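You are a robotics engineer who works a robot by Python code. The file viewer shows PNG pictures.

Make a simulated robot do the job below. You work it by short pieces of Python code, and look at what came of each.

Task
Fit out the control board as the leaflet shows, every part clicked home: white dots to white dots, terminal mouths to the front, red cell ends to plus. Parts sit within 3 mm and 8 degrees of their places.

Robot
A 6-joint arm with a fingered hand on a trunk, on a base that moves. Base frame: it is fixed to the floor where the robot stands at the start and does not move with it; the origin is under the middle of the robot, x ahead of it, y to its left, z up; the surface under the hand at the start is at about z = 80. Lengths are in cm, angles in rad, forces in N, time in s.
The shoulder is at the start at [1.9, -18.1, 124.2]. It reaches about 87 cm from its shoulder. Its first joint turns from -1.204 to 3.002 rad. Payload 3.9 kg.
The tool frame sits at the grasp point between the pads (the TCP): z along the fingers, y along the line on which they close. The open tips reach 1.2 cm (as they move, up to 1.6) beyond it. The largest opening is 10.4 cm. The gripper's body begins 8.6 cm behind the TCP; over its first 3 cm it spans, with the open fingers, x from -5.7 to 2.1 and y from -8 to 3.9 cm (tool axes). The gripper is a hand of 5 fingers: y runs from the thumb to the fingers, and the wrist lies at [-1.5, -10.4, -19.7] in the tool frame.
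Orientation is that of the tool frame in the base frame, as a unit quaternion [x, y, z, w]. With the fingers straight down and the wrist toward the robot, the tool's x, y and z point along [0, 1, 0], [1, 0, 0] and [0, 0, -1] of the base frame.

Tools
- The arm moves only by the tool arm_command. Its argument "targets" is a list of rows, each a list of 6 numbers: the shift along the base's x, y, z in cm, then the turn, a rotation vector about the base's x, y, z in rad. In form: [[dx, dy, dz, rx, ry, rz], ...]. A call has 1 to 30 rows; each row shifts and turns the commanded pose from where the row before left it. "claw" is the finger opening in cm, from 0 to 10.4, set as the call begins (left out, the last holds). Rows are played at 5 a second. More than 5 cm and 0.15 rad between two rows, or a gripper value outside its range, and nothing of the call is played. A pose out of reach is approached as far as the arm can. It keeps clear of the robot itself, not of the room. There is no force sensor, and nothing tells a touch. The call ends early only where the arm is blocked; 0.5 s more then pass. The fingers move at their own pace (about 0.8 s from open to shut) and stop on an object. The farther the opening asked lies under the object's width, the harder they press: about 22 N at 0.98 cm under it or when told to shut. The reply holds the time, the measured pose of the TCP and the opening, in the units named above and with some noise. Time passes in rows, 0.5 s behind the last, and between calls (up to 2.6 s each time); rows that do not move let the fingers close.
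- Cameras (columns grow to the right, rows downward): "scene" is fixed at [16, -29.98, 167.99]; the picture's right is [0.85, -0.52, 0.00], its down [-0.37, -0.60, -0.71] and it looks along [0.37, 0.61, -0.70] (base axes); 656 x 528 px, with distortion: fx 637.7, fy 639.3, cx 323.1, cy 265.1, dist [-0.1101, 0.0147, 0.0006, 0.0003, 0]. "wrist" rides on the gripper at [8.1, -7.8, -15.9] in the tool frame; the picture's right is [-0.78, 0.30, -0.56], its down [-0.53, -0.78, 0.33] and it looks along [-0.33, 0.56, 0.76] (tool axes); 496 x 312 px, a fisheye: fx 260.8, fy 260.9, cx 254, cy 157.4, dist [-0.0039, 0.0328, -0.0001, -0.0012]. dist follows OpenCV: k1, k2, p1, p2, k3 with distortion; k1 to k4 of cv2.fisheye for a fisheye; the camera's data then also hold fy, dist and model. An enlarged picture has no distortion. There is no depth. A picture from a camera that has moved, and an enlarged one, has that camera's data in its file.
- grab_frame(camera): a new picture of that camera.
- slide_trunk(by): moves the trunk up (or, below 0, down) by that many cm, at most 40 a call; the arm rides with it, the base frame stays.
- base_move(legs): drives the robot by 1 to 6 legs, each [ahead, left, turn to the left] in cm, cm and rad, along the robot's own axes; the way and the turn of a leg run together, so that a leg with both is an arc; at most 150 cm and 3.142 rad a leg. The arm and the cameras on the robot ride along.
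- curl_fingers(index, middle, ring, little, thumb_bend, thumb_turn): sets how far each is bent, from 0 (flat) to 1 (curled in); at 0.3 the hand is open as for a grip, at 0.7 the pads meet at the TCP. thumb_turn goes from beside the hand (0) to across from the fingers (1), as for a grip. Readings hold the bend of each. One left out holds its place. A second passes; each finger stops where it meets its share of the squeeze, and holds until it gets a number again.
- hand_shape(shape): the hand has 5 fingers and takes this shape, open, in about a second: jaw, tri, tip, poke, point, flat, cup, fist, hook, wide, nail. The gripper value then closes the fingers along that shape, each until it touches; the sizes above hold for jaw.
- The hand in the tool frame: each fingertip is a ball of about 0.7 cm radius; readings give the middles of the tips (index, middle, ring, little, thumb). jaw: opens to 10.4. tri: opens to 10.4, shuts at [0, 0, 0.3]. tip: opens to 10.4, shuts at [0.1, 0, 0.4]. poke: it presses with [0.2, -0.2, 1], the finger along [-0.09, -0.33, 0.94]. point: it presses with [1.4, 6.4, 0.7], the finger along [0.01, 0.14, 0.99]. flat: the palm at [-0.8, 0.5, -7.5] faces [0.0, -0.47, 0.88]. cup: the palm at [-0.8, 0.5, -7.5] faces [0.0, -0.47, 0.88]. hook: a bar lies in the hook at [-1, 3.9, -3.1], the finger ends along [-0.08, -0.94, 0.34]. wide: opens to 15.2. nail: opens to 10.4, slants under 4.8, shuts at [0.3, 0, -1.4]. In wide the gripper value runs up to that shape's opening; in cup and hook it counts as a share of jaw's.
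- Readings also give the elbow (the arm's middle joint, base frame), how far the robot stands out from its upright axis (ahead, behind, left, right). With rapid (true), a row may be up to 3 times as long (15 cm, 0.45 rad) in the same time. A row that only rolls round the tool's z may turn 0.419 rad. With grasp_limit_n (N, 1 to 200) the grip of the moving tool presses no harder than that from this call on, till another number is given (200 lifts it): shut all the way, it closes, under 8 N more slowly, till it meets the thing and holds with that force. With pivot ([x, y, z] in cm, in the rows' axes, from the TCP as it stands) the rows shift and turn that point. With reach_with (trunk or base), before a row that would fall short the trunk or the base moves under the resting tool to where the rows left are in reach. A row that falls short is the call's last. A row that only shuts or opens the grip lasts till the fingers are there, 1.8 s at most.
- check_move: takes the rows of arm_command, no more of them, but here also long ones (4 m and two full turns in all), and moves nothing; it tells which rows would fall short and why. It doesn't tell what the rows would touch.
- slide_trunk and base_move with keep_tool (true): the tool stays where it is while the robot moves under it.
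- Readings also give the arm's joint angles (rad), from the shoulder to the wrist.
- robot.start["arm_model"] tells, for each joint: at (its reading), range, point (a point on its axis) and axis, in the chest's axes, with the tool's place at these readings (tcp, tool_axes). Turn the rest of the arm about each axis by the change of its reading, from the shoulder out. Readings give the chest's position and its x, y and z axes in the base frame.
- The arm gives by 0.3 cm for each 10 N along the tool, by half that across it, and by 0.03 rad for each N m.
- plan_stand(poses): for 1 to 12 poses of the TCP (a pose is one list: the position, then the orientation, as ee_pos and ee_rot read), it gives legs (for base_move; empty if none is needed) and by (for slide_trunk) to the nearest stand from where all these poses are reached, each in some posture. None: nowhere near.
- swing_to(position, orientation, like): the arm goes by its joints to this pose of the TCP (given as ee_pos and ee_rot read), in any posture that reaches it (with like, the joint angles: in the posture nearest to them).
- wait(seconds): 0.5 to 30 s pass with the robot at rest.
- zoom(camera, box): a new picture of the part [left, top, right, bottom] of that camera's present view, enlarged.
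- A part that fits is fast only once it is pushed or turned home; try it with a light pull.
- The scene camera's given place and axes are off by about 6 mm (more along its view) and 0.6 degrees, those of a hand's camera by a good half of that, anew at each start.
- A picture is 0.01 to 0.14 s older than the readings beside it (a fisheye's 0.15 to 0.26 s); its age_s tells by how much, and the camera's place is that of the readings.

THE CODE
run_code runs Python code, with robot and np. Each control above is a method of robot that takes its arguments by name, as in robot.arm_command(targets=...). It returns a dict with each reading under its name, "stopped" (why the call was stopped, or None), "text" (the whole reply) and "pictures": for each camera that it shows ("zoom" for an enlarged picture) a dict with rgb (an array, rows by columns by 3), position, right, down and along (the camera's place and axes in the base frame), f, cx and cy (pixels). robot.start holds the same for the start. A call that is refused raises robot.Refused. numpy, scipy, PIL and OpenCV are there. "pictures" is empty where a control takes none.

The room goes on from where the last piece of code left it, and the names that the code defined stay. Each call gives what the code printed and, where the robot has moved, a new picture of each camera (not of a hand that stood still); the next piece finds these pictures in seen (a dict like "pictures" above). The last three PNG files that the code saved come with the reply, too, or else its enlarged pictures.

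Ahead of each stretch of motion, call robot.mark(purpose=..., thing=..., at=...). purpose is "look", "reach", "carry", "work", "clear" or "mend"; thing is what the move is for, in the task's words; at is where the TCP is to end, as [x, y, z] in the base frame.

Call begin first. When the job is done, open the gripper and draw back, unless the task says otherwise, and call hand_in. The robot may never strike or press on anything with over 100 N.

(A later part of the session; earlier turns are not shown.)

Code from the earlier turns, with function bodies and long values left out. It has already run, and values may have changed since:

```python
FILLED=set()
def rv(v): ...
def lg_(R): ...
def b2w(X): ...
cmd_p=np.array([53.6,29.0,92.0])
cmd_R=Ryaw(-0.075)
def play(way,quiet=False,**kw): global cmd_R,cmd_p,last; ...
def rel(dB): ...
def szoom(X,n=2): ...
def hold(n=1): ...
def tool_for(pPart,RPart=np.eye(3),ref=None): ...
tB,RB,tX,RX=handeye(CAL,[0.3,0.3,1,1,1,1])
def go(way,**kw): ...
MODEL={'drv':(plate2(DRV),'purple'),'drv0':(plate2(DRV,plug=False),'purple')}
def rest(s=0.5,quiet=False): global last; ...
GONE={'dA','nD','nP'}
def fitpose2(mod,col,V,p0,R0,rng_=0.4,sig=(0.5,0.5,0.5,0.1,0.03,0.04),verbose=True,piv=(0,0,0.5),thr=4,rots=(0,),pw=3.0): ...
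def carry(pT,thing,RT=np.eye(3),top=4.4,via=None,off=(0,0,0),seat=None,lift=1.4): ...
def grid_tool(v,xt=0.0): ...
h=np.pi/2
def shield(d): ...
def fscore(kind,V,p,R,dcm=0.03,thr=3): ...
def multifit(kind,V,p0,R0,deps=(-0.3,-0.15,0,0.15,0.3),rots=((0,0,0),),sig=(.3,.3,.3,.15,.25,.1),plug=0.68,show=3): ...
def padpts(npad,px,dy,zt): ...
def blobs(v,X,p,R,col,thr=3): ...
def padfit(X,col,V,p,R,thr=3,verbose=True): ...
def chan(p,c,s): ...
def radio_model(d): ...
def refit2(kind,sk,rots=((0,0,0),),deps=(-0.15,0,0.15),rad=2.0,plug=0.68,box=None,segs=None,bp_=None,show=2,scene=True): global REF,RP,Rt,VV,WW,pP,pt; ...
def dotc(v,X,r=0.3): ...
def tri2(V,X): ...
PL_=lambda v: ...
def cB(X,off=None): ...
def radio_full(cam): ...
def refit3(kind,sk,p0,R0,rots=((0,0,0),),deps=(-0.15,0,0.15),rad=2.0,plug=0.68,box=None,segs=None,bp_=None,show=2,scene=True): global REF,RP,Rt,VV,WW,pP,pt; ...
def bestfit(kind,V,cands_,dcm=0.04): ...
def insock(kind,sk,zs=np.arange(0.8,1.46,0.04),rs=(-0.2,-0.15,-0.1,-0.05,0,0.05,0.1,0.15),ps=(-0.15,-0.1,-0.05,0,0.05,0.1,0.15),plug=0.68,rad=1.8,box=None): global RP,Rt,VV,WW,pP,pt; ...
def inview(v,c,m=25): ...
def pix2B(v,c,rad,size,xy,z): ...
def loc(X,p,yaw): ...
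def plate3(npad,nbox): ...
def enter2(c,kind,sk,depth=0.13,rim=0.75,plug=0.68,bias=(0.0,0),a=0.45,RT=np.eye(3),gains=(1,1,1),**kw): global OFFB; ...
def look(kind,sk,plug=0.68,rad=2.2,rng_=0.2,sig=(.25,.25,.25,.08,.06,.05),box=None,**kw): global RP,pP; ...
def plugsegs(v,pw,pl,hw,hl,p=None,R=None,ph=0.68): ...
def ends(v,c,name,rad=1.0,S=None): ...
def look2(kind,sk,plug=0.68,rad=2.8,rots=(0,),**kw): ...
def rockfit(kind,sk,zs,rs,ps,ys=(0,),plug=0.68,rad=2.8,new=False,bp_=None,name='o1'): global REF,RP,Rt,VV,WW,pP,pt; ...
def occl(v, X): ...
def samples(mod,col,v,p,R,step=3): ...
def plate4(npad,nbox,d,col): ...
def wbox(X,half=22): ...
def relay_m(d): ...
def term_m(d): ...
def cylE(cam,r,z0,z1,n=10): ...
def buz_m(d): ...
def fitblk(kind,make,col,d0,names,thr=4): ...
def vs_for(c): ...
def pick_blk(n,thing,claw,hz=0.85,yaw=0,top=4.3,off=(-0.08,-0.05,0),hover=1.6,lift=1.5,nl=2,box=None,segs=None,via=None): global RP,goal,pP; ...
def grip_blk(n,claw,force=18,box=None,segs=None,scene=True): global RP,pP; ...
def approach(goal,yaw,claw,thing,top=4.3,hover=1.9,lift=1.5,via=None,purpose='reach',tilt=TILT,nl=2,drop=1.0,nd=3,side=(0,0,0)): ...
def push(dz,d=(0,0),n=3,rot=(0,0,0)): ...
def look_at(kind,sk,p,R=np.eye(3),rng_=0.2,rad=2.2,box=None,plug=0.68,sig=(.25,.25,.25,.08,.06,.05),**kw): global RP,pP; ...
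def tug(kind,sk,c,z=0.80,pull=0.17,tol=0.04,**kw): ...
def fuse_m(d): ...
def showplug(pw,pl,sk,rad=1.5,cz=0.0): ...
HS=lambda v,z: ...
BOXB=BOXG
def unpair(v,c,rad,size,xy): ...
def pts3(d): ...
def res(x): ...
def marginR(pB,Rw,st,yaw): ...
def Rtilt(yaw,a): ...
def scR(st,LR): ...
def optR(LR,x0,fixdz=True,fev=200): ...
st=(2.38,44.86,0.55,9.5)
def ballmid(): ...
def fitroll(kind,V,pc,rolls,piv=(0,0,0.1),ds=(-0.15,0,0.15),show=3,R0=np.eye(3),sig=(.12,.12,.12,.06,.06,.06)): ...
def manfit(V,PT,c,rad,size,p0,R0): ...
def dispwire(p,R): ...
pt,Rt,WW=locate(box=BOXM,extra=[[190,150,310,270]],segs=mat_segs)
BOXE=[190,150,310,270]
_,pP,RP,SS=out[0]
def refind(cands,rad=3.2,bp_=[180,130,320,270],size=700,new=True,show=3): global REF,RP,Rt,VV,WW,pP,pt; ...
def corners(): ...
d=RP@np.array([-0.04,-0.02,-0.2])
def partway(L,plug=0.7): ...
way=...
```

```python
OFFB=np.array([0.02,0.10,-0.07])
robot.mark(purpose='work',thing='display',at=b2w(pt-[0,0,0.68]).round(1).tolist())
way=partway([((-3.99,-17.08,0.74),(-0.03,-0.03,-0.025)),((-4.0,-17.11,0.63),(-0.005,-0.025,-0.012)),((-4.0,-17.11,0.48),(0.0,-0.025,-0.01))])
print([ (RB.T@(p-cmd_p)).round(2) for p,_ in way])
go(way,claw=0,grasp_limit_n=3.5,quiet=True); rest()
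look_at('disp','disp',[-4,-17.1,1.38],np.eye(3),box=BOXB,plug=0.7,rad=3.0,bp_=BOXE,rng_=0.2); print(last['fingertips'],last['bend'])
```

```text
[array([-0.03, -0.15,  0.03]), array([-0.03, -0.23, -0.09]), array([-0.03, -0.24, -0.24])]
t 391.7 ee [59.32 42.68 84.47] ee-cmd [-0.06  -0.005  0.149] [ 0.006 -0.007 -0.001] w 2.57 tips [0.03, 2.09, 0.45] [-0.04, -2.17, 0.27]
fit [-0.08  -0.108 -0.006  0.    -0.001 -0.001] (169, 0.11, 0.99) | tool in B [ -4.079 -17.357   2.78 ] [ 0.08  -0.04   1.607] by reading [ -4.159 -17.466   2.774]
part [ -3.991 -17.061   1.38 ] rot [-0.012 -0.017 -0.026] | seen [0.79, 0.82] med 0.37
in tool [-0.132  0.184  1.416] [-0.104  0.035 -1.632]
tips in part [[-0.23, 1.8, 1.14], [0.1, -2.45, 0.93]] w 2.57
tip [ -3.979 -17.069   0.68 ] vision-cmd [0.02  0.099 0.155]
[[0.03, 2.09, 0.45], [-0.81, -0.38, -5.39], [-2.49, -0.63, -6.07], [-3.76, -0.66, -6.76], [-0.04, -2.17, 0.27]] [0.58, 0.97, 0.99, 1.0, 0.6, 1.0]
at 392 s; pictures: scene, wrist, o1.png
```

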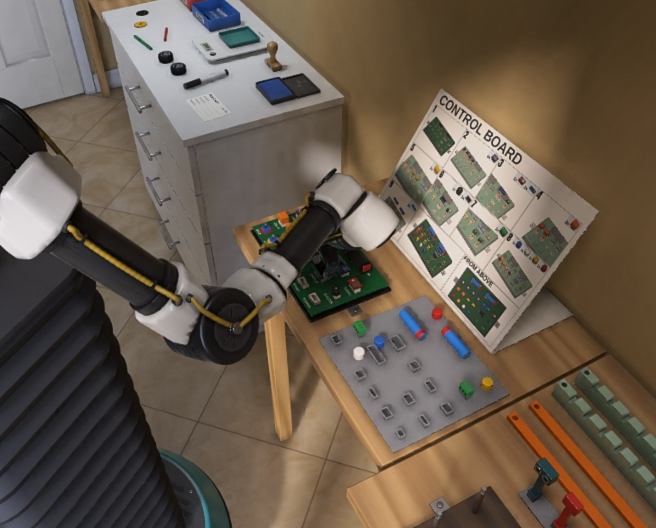

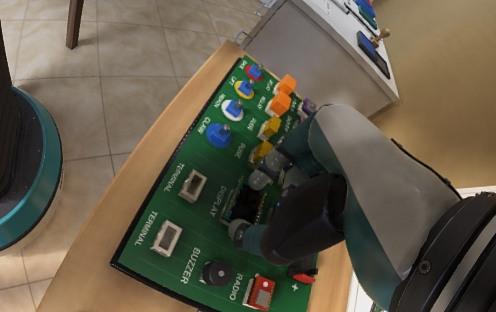

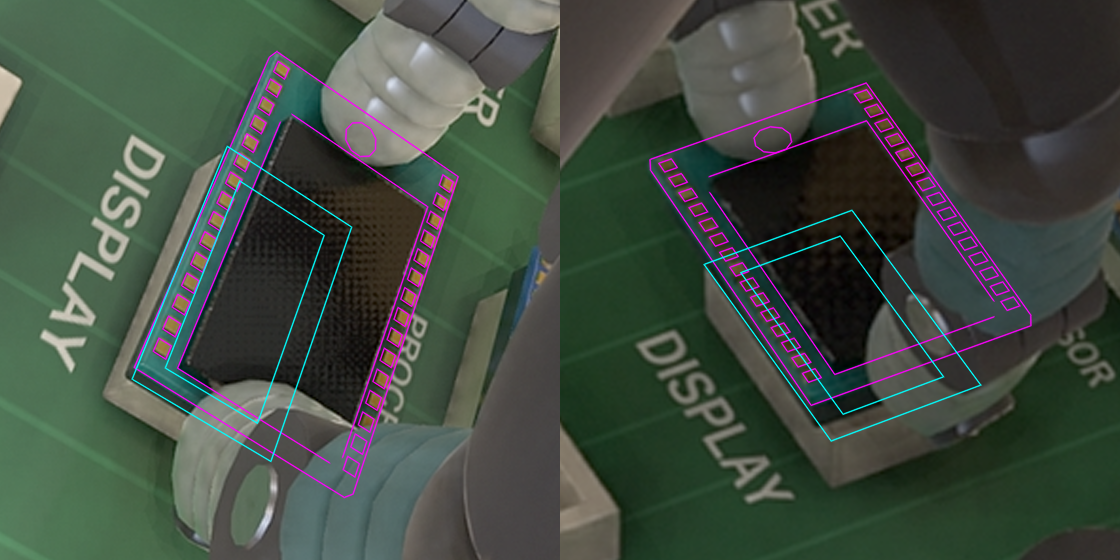

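```python
go([(rel([0,-0.01,-0.17]),cmd_R),(rel([0,-0.02,-0.35]),cmd_R)],claw=0,grasp_limit_n=5,quiet=True); rest()
refind([([-4,-17.1,z],[0,0,0]) for z in(1.3,1.1,0.8)],show=2,bp_=BOXE); print(last['fingertips'])
```

```text
t 392.9 ee [59.39 42.74 84.46] ee-cmd [0.011 0.075 0.489] [ 0.01  -0.009  0.001] w 2.58 tips [0.03, 2.09, 0.45] [-0.04, -2.17, 0.27]
fit [-0.055 -0.066  0.057  0.    -0.001  0.   ] (172, 0.15, 0.94) | tool in B [ -4.039 -17.334   2.707] [ 0.082 -0.045  1.608] by reading [ -4.093 -17.4     2.764]
1.41 [ -3.955 -17.071   1.314] [ 0.001  0.018 -0.023] tip [ -3.968 -17.07    0.614] ends [ -3.941 -15.92    0.614] [ -3.995 -18.22    0.613]
1.41 [ -3.955 -17.071   1.313] [ 0.001  0.018 -0.023] tip [ -3.968 -17.07    0.614] ends [ -3.941 -15.92    0.614] [ -3.994 -18.22    0.613]
tips in part [[-0.27, 1.85, 1.11], [0.07, -2.4, 0.95]] w 2.58
balls [array([ -4.16, -15.22,   2.43]), array([ -3.92, -19.47,   2.26])] vision-cmd [0.06  0.142 0.431] [0.59, 0.99, 1.0, 1.0, 0.6, 1.0]
[[0.03, 2.09, 0.45], [-0.78, -0.28, -5.6], [-2.54, -0.5, -6.32], [-3.6, -0.61, -6.82], [-0.04, -2.17, 0.27]]
at 393 s; pictures: scene, wrist, o1.png
```

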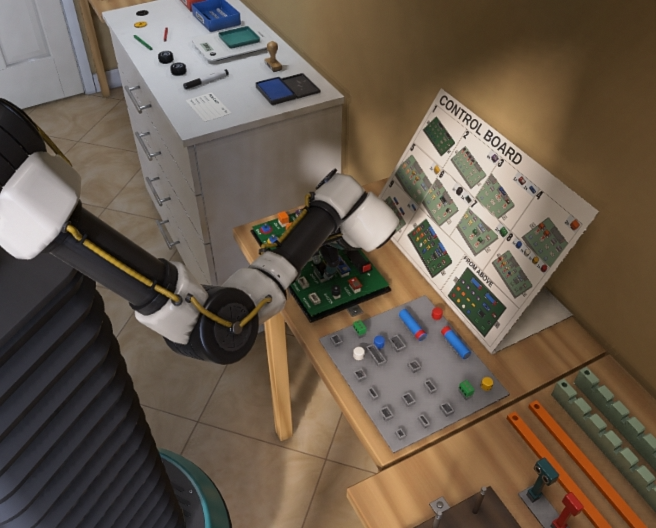

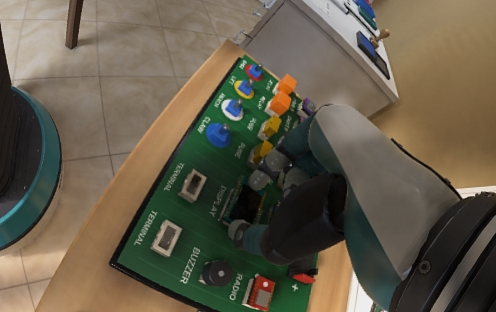

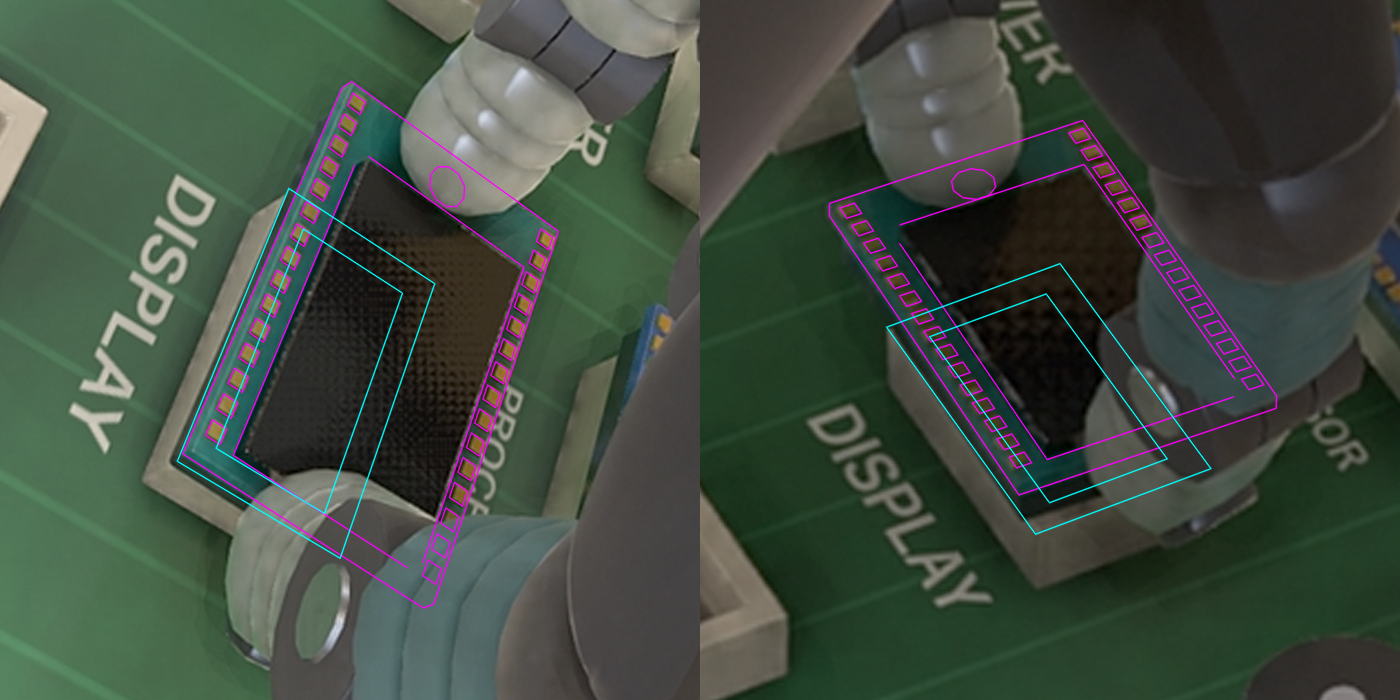

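```python
go([(rel([-0.03,-0.03,-0.15]),cmd_R),(rel([-0.05,-0.05,-0.3]),cmd_R)],claw=0,grasp_limit_n=5,quiet=True); rest()
refind([([-4,-17.1,z],[0,0,0]) for z in(1.3,1.1,0.8)],show=2,bp_=BOXE); print(last['fingertips'])
```

```text
t 394.1 ee [59.39 42.74 84.3 ] ee-cmd [0.065 0.121 0.629] [ 0.01  -0.009  0.001] w 2.63 tips [-0.1, 2.14, 0.42] [-0.04, -2.17, 0.27]
fit [-0.038 -0.02   0.169  0.    -0.    -0.   ] (161, 0.11, 0.99) | tool in B [ -4.055 -17.381   2.435] [ 0.082 -0.045  1.609] by reading [ -4.093 -17.4     2.604]
1.387 [ -3.96  -17.057   1.133] [-0.042  0.008 -0.023] tip [ -3.967 -17.086   0.434] ends [ -3.941 -15.937   0.386] [ -3.992 -18.234   0.482]
1.387 [ -3.961 -17.057   1.134] [-0.042  0.008 -0.023] tip [ -3.967 -17.086   0.434] ends [ -3.941 -15.937   0.386] [ -3.993 -18.235   0.482]
tips in part [[-0.14, 1.8, 1.13], [0.07, -2.49, 0.75]] w 2.63
balls [array([ -4.05, -15.21,   2.19]), array([ -3.94, -19.52,   1.99])] vision-cmd [0.094 0.146 0.46 ] [0.58, 0.99, 1.0, 1.0, 0.6, 1.0]
[[-0.1, 2.14, 0.42], [-0.78, -0.28, -5.6], [-2.54, -0.5, -6.32], [-3.6, -0.61, -6.82], [-0.04, -2.17, 0.27]]
at 394 s; pictures: scene, wrist, o1.png
```

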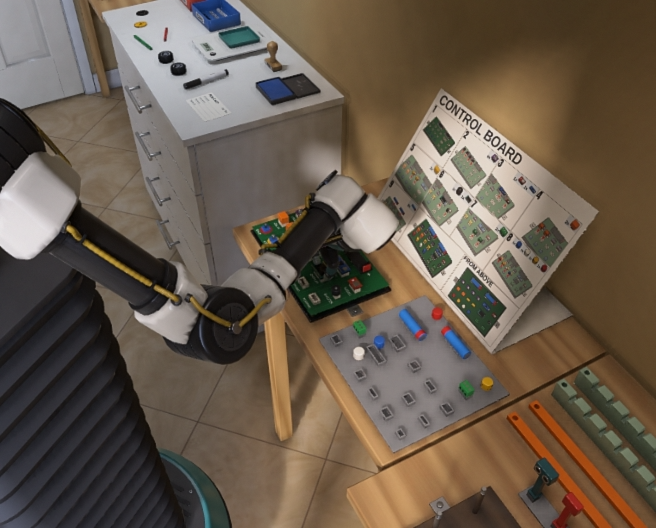

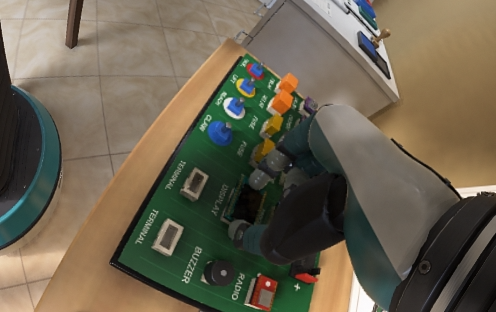

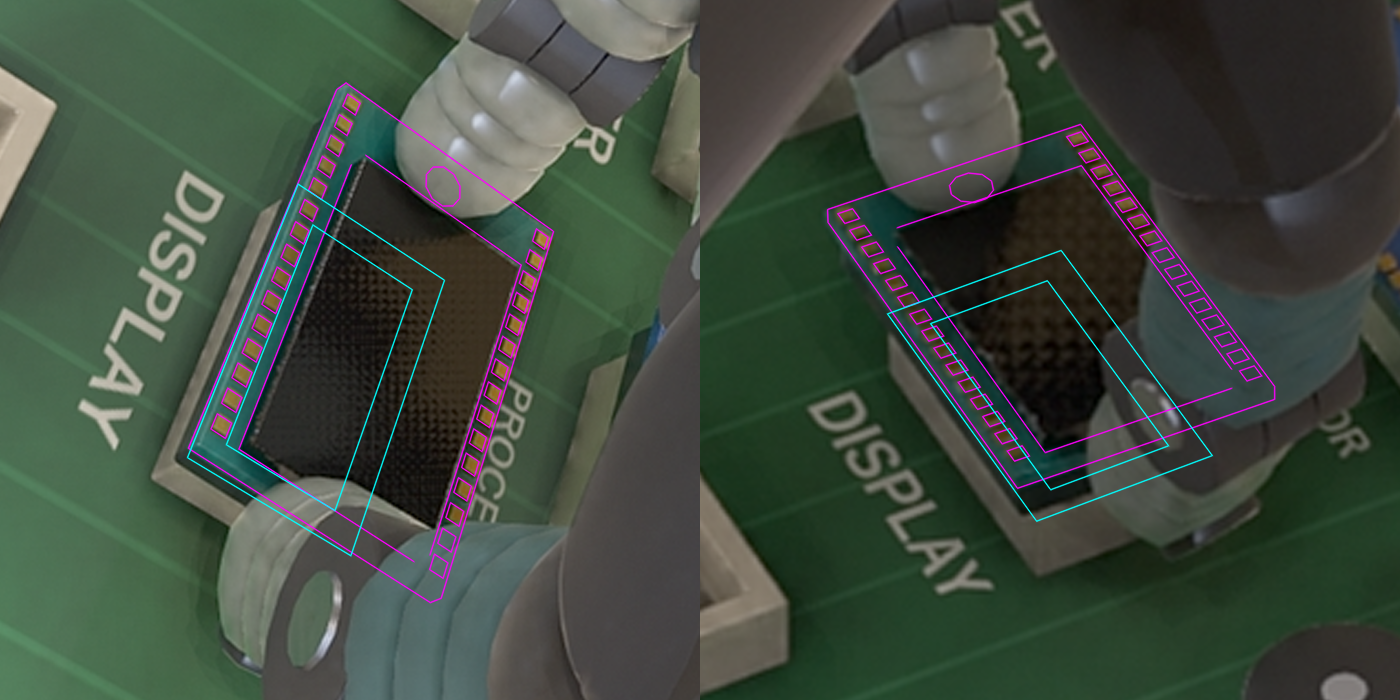

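```python
go([(cmd_p,cmd_R),(rel([-0.01,-0.01,-0.2]),cmd_R),(rel([-0.02,-0.02,-0.42]),cmd_R)],claw=0,grasp_limit_n=10,quiet=True); rest()
refind([([-4,-17.1,z],[0,0,0]) for z in(1.1,0.95,0.8)],show=2,bp_=BOXE); print(last['fingertips'])
```

```text
t 395.6 ee [59.33 42.78 84.02] ee-cmd [0.027 0.18  0.769] [ 0.01  -0.011 -0.001] w 2.77 tips [0.09, 2.02, 0.38] [0.08, -2.21, 0.34]
fit [-0.144 -0.028  0.14   0.    -0.    -0.001] (163, 0.12, 0.98) | tool in B [ -4.013 -17.337   2.184] [ 0.08  -0.047  1.607] by reading [ -4.156 -17.365   2.324]
1.413 [ -3.966 -17.057   0.813] [-0.023 -0.009 -0.009] tip [ -3.96  -17.073   0.114] ends [ -3.949 -15.924   0.088] [ -3.97  -18.223   0.14 ]
1.413 [ -3.966 -17.057   0.814] [-0.023 -0.009 -0.009] tip [ -3.96  -17.073   0.114] ends [ -3.949 -15.924   0.088] [ -3.97  -18.223   0.14 ]
tips in part [[-0.22, 1.73, 1.2], [-0.02, -2.48, 0.8]] w 2.77
balls [array([ -4.19, -15.3 ,   1.97]), array([ -4.02, -19.51,   1.67])] vision-cmd [0.156 0.21  0.629] [0.59, 1.0, 1.0, 1.0, 0.59, 1.0]
[[0.09, 2.02, 0.38], [-0.77, -0.25, -5.86], [-2.46, -0.48, -6.45], [-3.7, -0.54, -6.92], [0.08, -2.21, 0.34]]
at 396 s; pictures: scene, wrist, o1.png
```

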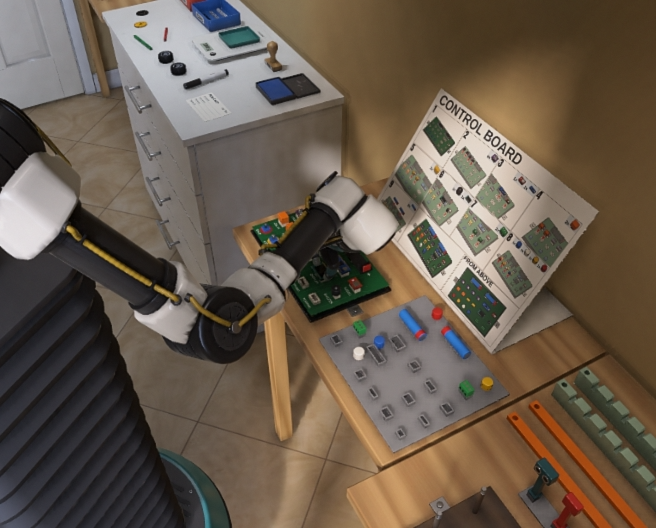

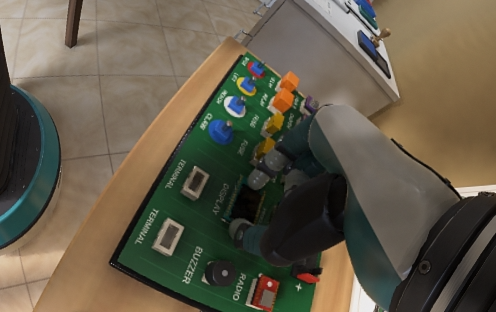

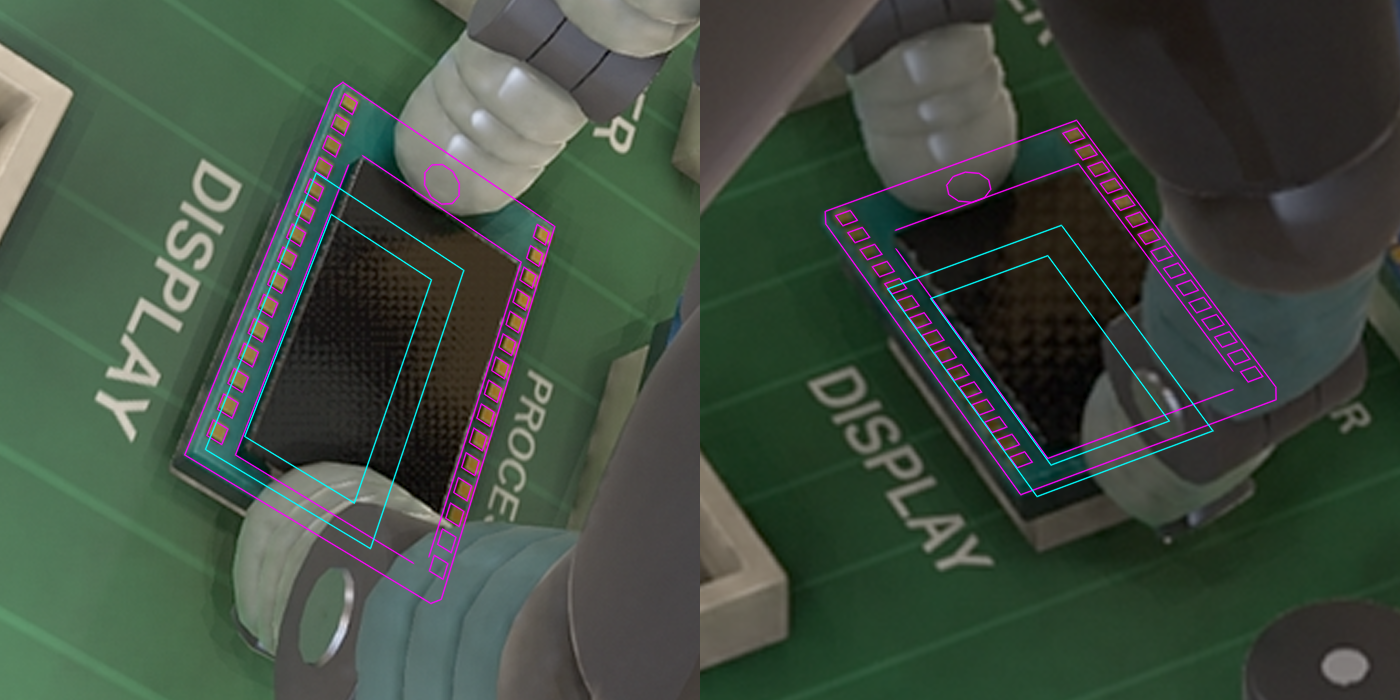

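```python
bt=np.array([0,1.0,0.35]); bw=cmd_p+cmd_R@bt; R1=rv(RB@np.array([0.03,0,0]))@cmd_R
p1=bw+[0,0,-0.06]-R1@bt
go([(p1,R1),(p1,R1)],quiet=True); rest(quiet=True)
refind([([-4,-17.1,z],[0,0,0]) for z in(0.8,)],show=1,bp_=BOXE)
m=pt-RB.T@(cmd_p-tB); dz=m[2]-OFFB[2]
go([(rel([0.03,0.03,dz*0.5]),cmd_R),(rel([0.06,0.06,dz]),cmd_R)],claw=0,grasp_limit_n=3,quiet=True); rest(quiet=True)
refind([([-4,-17.1,z],[0,0,0]) for z in(1.2,1.0,0.8)],show=2,bp_=BOXE)
```

```text
fit [-0.136 -0.034  0.133  0.    -0.     0.   ] (165, 0.12, 0.95) | tool in B [ -4.037 -17.372   2.141] [ 0.1   -0.059  1.608] by reading [ -4.173 -17.407   2.274]
1.338 [ -3.966 -17.049   0.78 ] [-0.006 -0.012 -0.007] tip [ -3.958 -17.054   0.08 ] ends [ -3.95  -15.904   0.073] [ -3.967 -18.203   0.087]
tips in part [[-0.24, 1.71, 1.2], [-0.05, -2.49, 0.79]] w 2.81
balls [array([ -4.21, -15.33,   1.97]), array([ -4.04, -19.54,   1.58])] vision-cmd [0.132 0.182 0.676] [0.59, 1.0, 1.0, 1.0, 0.59, 1.0]
fit [-0.071 -0.034  0.064  0.    -0.    -0.   ] (160, 0.12, 0.93) | tool in B [ -4.032 -17.378   2.2  ] [ 0.103 -0.056  1.608] by reading [ -4.102 -17.411   2.264]
1.417 [ -3.979 -17.077   0.805] [-0.005 -0.009 -0.011] tip [ -3.973 -17.08    0.105] ends [ -3.96  -15.931   0.1  ] [ -3.985 -18.23    0.111]
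1.415 [ -3.979 -17.078   0.806] [-0.005 -0.009 -0.011] tip [ -3.972 -17.081   0.106] ends [ -3.96  -15.931   0.1  ] [ -3.984 -18.231   0.112]
tips in part [[-0.24, 1.73, 1.23], [-0.01, -2.51, 0.89]] w 2.49
balls [array([ -4.21, -15.34,   2.03]), array([ -4.03, -19.58,   1.71])] vision-cmd [ 0.077  0.117 -0.011] [0.58, 0.98, 0.99, 1.0, 0.6, 1.0]
at 398 s; pictures: scene, wrist, o1.png
```

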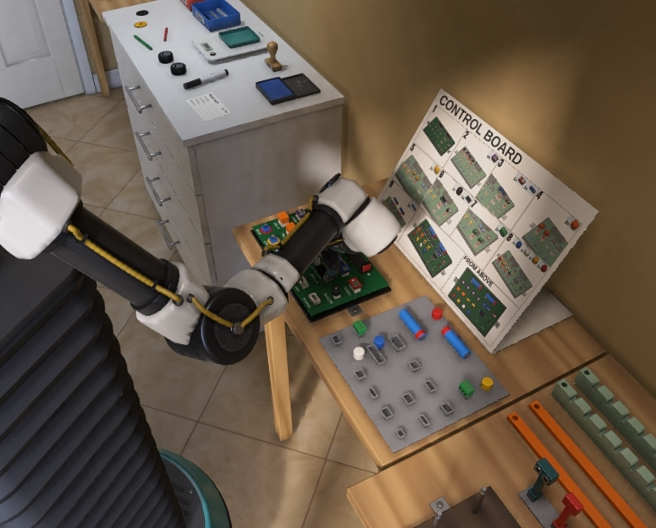

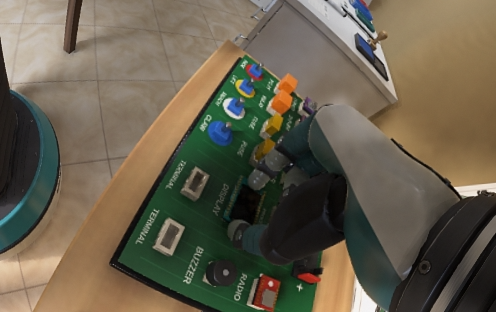

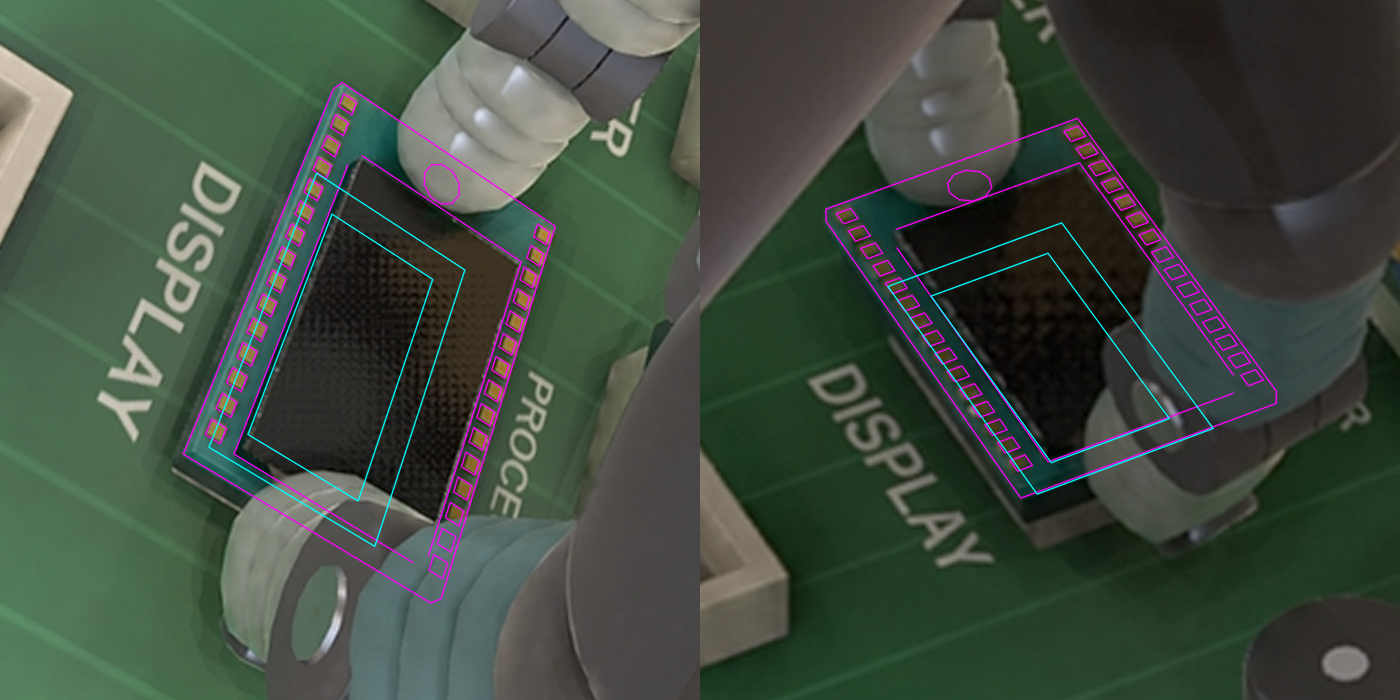

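```python
FILLED.add('disp'); PRE=1
for X,yaw in [((-4.1,-31.7,0.9),h),((-8,-17.4,2.0),h),((-8,-17.4,4.5),h),((-8,-22,2.0),h),((4.9,-50.9,0.9),h),((4.9,-50.9,0.9),0),((-8,-22,2),0),((-8,-22,4.5),0)]:
    m,sv,q=marginR(X,Rtilt(yaw,0),st,yaw); print(X,round(yaw,2),'m',round(m,2),'sv',round(sv,3))
goal=pick_blk('tA','terminal',3.3,hz=0.88,yaw=h,top=4.6,lift=1.5,off=(0.0,0.0,0.05))
pD,RD_,SSd=fitpose2(*MODEL['disp'],[szoom([-4,-17.1,1.2])],np.array([-4,-17.1,0.8]),np.eye(3),rng_=0.1,sig=(.03,.03,.2,.02,.02,.02),thr=3)
```

```text
(-4.1, -31.7, 0.9) 1.57 m 0.67 sv 0.254
(-8, -17.4, 2.0) 1.57 m 0.57 sv 0.37
(-8, -17.4, 4.5) 1.57 m 0.57 sv 0.38
(-8, -22, 2.0) 1.57 m 0.65 sv 0.349
(4.9, -50.9, 0.9) 1.57 m -0.49 sv -0.495
(4.9, -50.9, 0.9) 0 m 0.82 sv 0.195
(-8, -22, 2) 0 m 0.15 sv 0.428
(-8, -22, 4.5) 0 m 0.17 sv 0.42
t 401.7 ee [58.36 28.5  84.08] ee-cmd [ 0.048  0.037 -0.178] [ 0.005 -0.001 -0.003] w 3.18 tips [0.05, 2.48, 0.4] [0.03, -2.36, 0.32]
fit [ 0.126 -0.004 -0.129 -0.    -0.001  0.001] (264, 0.22, 0.89) | tool in B [ -4.154 -31.673   2.517] [ 0.032 -0.031  1.566] by reading [ -4.028 -31.678   2.388]
part [ -4.033 -31.701  -0.3  ] rot [-0.006  0.011  0.001] | seen [0.97, 0.92] med 0.34
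in tool [-0.122 -0.141  2.813] [-0.028  0.044 -1.565]
tips in part [[-0.18, 2.51, 2.53], [-0.19, -2.33, 2.39]] w 3.18
vision-cmd [-0.081  0.045 -0.048]
part [ -4.01  -17.096   0.83 ] rot [-0.005 -0.001 -0.007] | seen [0.77] med 0.4
at 402 s; pictures: scene, wrist, o1.png
```

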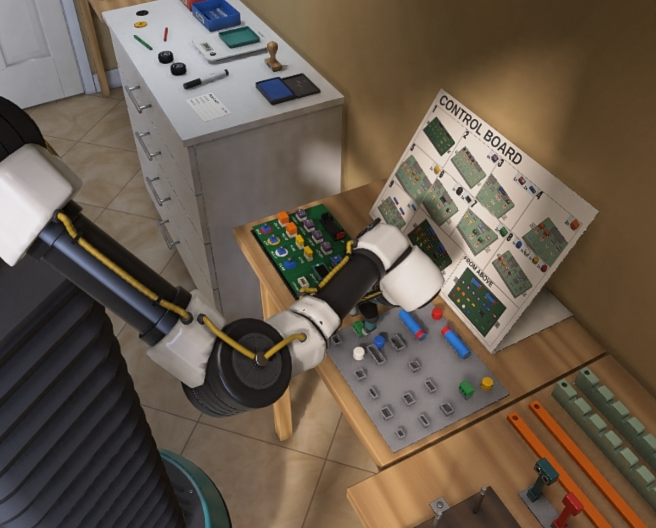

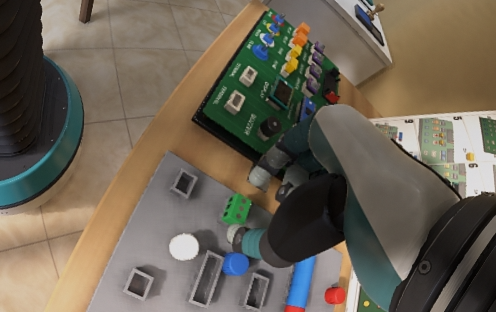

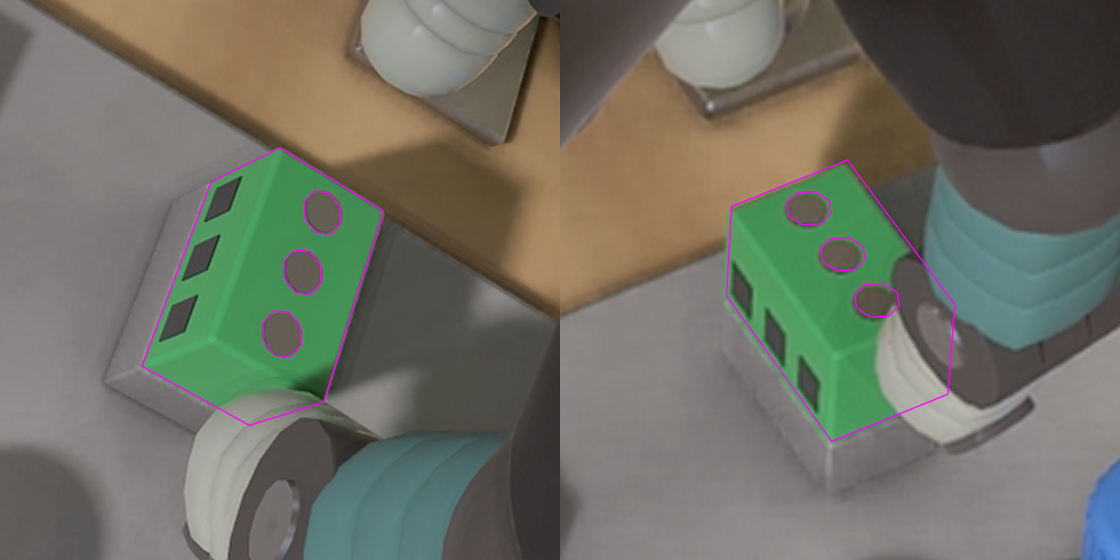

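```python
goal=goal+[0.02,0.02,0]
grip_blk('tA',3.3,force=7)
```

```text
t 404.7 ee [58.38 28.47 82.67] ee-cmd [-0.074 -0.004  0.009] [ 0.005 -0.001 -0.003] w 1.79 tips [0.14, 1.46, 0.34] [0.03, -1.76, 0.28]
fit [ 0.03   0.015  0.05  -0.001 -0.001  0.001] (288, 0.25, 0.93) | tool in B [ -4.035 -31.721   0.928] [ 0.032 -0.031  1.566] by reading [ -4.005 -31.706   0.978]
part [ -4.063 -31.76   -0.249] rot [ 0.018 -0.001  0.021] | seen [0.98, 0.78] med 0.35
in tool [ 0.027 -0.086  1.174] [-0.019  0.017 -1.545]
tips in part [[-0.07, 1.53, 0.87], [-0.05, -1.69, 0.86]] w 1.79
tool [ -4.035 -31.721   0.928]
at 405 s; pictures: scene, wrist, o1.png
```

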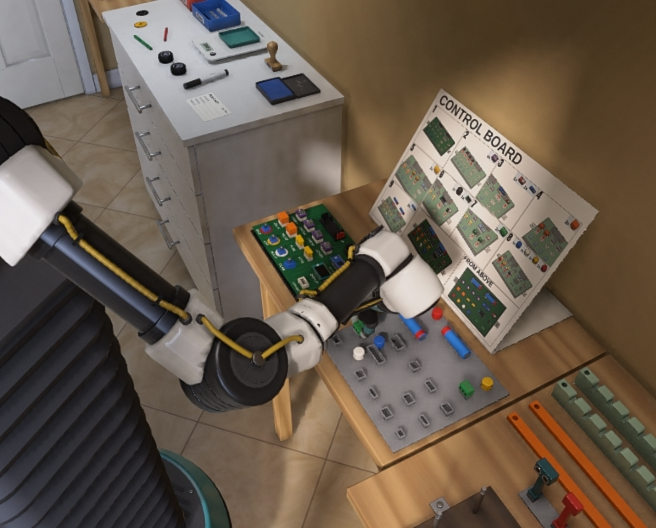

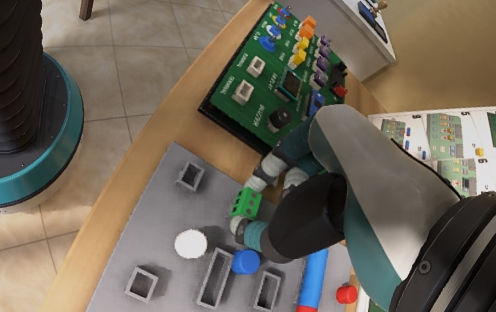

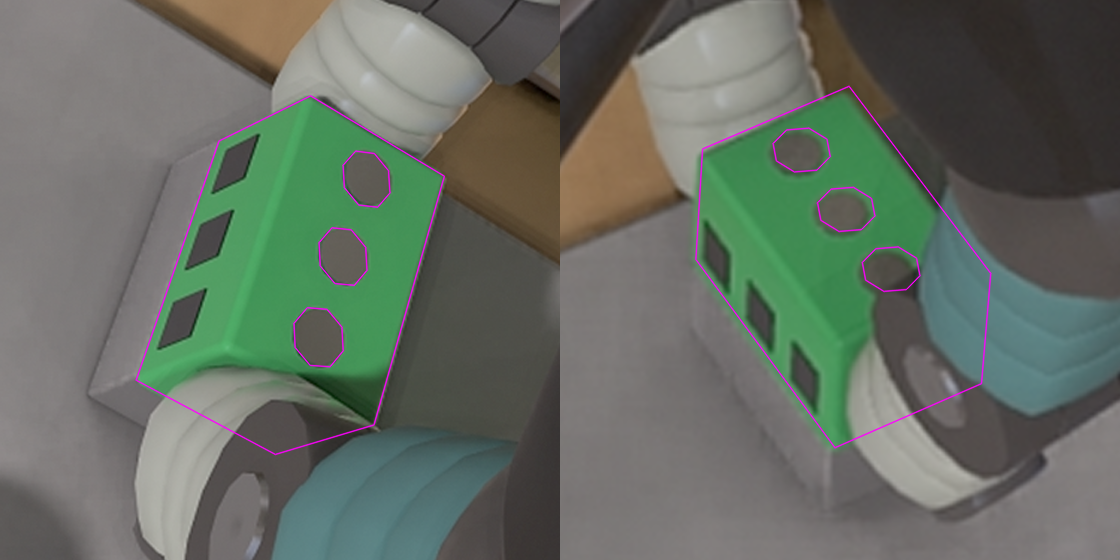

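```python
GONE.add('tA'); OFFB=np.array([0.03,0.08,-0.06])
carry([-8,-17.4,1.8],'terminal',off=-OFFB,top=4.7,lift=1.6)
look('term','ter1',plug=0.65,box=BOXB,bp_=BOXE)
```

```text
t 407.9 ee [55.39 43.24 84.74] ee-cmd [-0.104  0.221  0.007] [ 0.005 -0.003  0.004] w 1.71 tips [0.14, 1.46, 0.34] [0.12, -1.82, 0.33]
fit [-0.14  -0.027  0.055  0.    -0.     0.   ] (101, 0.08, 0.97) | tool in B [ -7.98  -17.182   2.988] [ 0.021 -0.023  1.549] by reading [ -8.12  -17.209   3.043]
part [ -8.097 -17.289   1.865] rot [ 0.008  0.003 -0.025] | seen [0.99, 0.7] med 0.24
in tool [ 0.116 -0.141  1.12 ] [-0.012  0.018 -1.574]
tips in part [[-0.03, 1.59, 0.81], [-0.0, -1.69, 0.76]] w 1.71
tip [ -8.099 -17.283   1.215] vision-cmd [ 0.02   0.239 -0.048]
at 408 s; pictures: scene, wrist, o1.png
```

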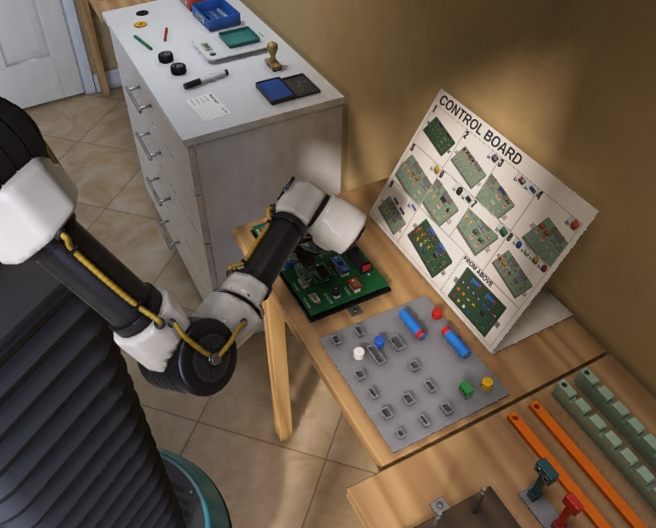

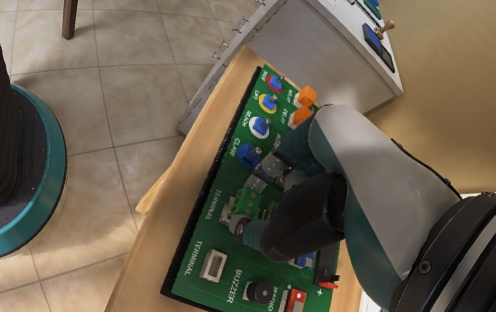

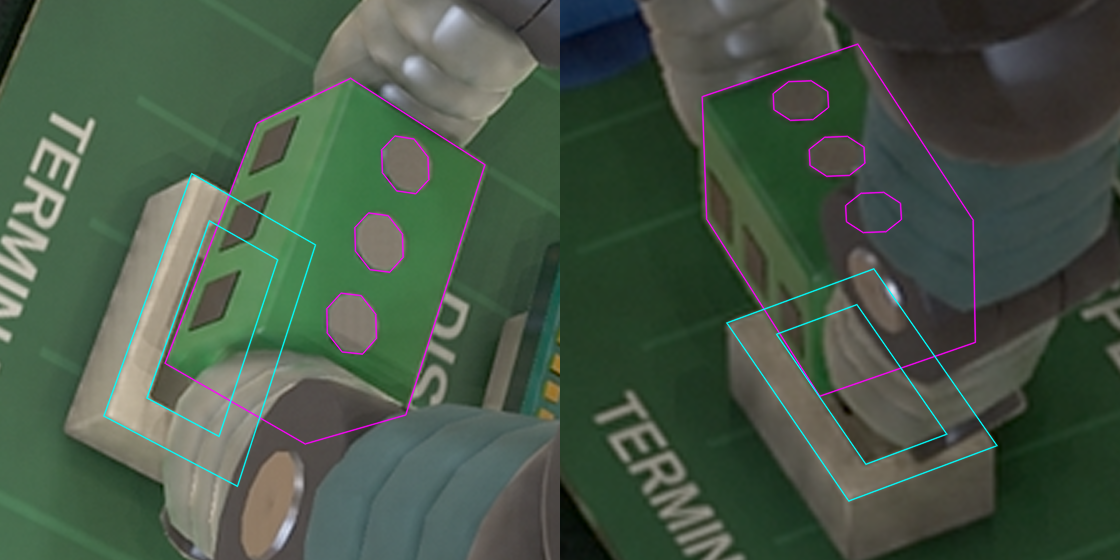

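```python
enter2((-8,-17.4),'term','ter1',depth=0.22,plug=0.65,a=0.6,box=BOXB,bp_=BOXE,gains=(0.7,0.7,0.9)); print(OFFB)
```

```text
fit [-0.09  -0.098 -0.011  0.    -0.    -0.   ] (90, 0.06, 0.98) | tool in B [ -7.983 -17.328   2.344] [ 0.017 -0.013  1.566] by reading [ -8.073 -17.426   2.333]
part [ -8.056 -17.432   1.204] rot [-0.003 -0.026 -0.005] | seen [0.98, 0.83] med 0.29
in tool [ 0.07  -0.127  1.137] [-0.04  -0.005 -1.571]
tips in part [[-0.05, 1.57, 0.83], [-0.03, -1.71, 0.77]] w 1.7
tip [ -8.04  -17.434   0.555] vision-cmd [-0.072  0.133 -0.012]
[ 0.024  0.176 -0.053]
at 409 s; pictures: scene, wrist, o1.png
```

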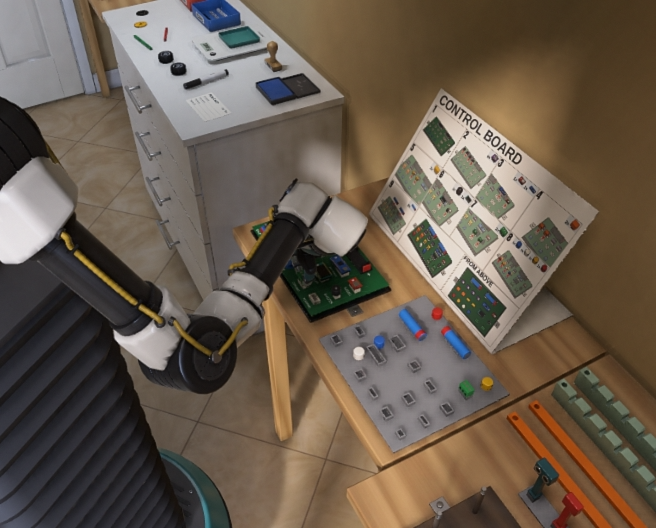

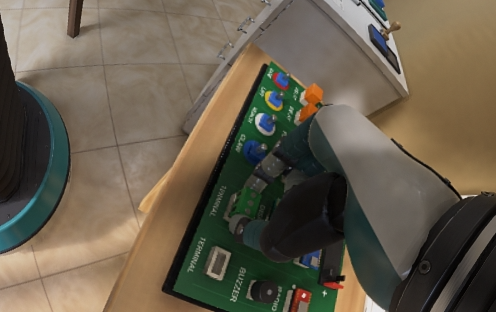

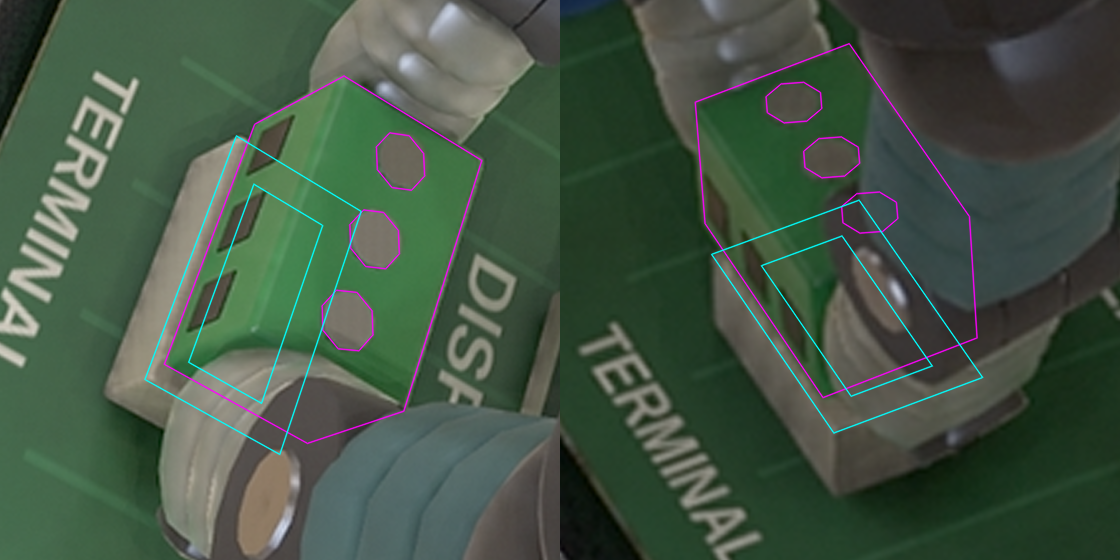

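```python
robot.mark(purpose='work',thing='terminal',at=b2w(pt-[0,0,0.43]).round(1).tolist())
go([(rel([0.04,0.02,-0.25]),cmd_R),(rel([0.06,0.02,-0.62]),cmd_R),(rel([0.05,0.02,-1.0]),cmd_R)],claw=0,grasp_limit_n=10,quiet=True); rest(quiet=True)
look_at('term','ter1',[-8,-17.4,0.9],box=BOXB,plug=0.65,bp_=BOXE,rng_=0.3)
```

```text
fit [-0.058 -0.041 -0.077  0.    -0.    -0.   ] (88, 0.08, 1.0) | tool in B [ -7.885 -17.245   1.81 ] [ 0.016 -0.018  1.566] by reading [ -7.943 -17.286   1.733]
part [ -8.005 -17.403   0.81 ] rot [-0.009  0.007 -0.027] | seen [0.98, 0.82] med 0.22
in tool [ 0.12  -0.18   0.996] [-0.017  0.03  -1.592]
tips in part [[0.03, 1.56, 0.64], [0.03, -1.66, 0.62]] w 1.67
tip [ -8.009 -17.408   0.16 ] vision-cmd [-0.024  0.196  0.455]
at 411 s; pictures: scene, wrist, o1.png
```

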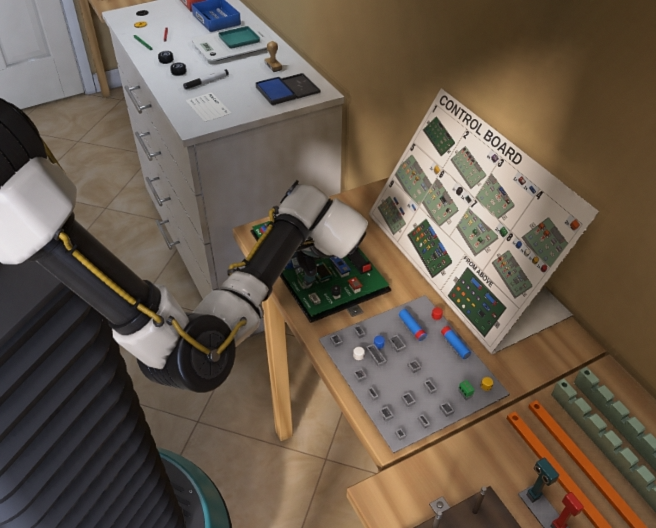

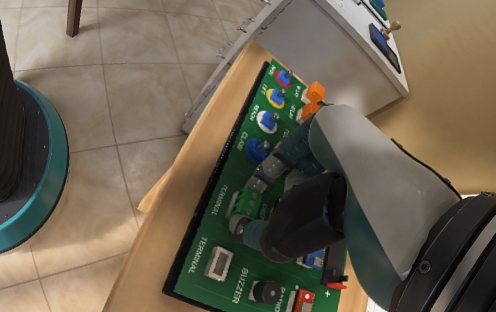

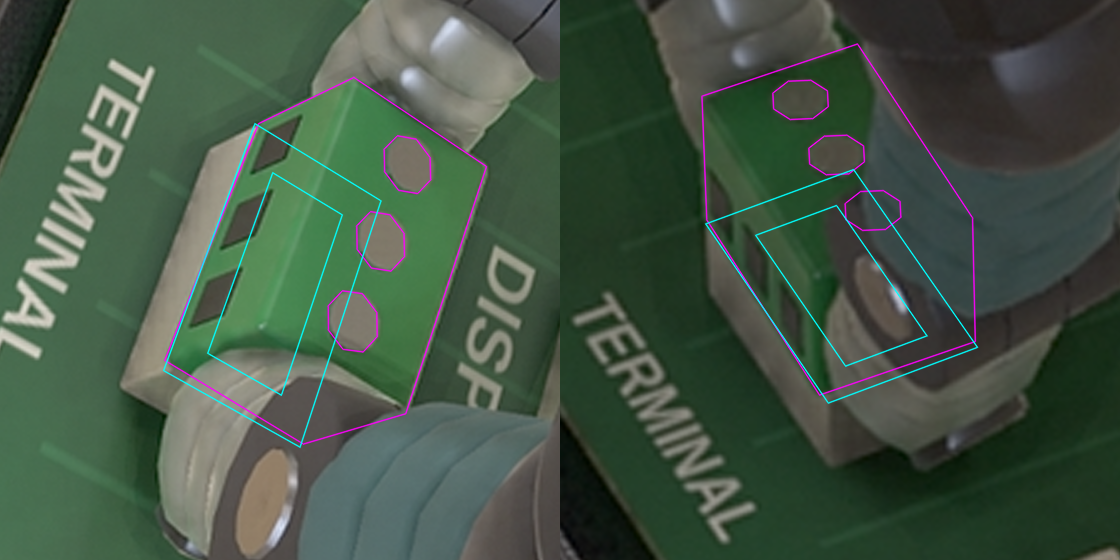

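```python
go([(rel([-0.02,0,-0.2]),cmd_R)],quiet=True); rest(quiet=True)
look_at('term','ter1',[-8,-17.4,0.8],box=BOXB,plug=0.65,bp_=BOXE,rng_=0.1)
```

```text
fit [-0.078 -0.047 -0.07   0.    -0.    -0.   ] (89, 0.07, 1.0) | tool in B [ -7.875 -17.239   1.753] [ 0.014 -0.02   1.566] by reading [ -7.953 -17.287   1.683]
part [ -8.009 -17.411   0.821] rot [-0.009  0.008 -0.028] | seen [0.98, 0.84] med 0.26
in tool [ 0.137 -0.192  0.928] [-0.016  0.033 -1.594]
tips in part [[0.04, 1.58, 0.58], [0.05, -1.64, 0.55]] w 1.68
tip [ -8.014 -17.417   0.171] vision-cmd [0.006 0.202 0.597]
at 412 s; pictures: scene, wrist, o1.png
```

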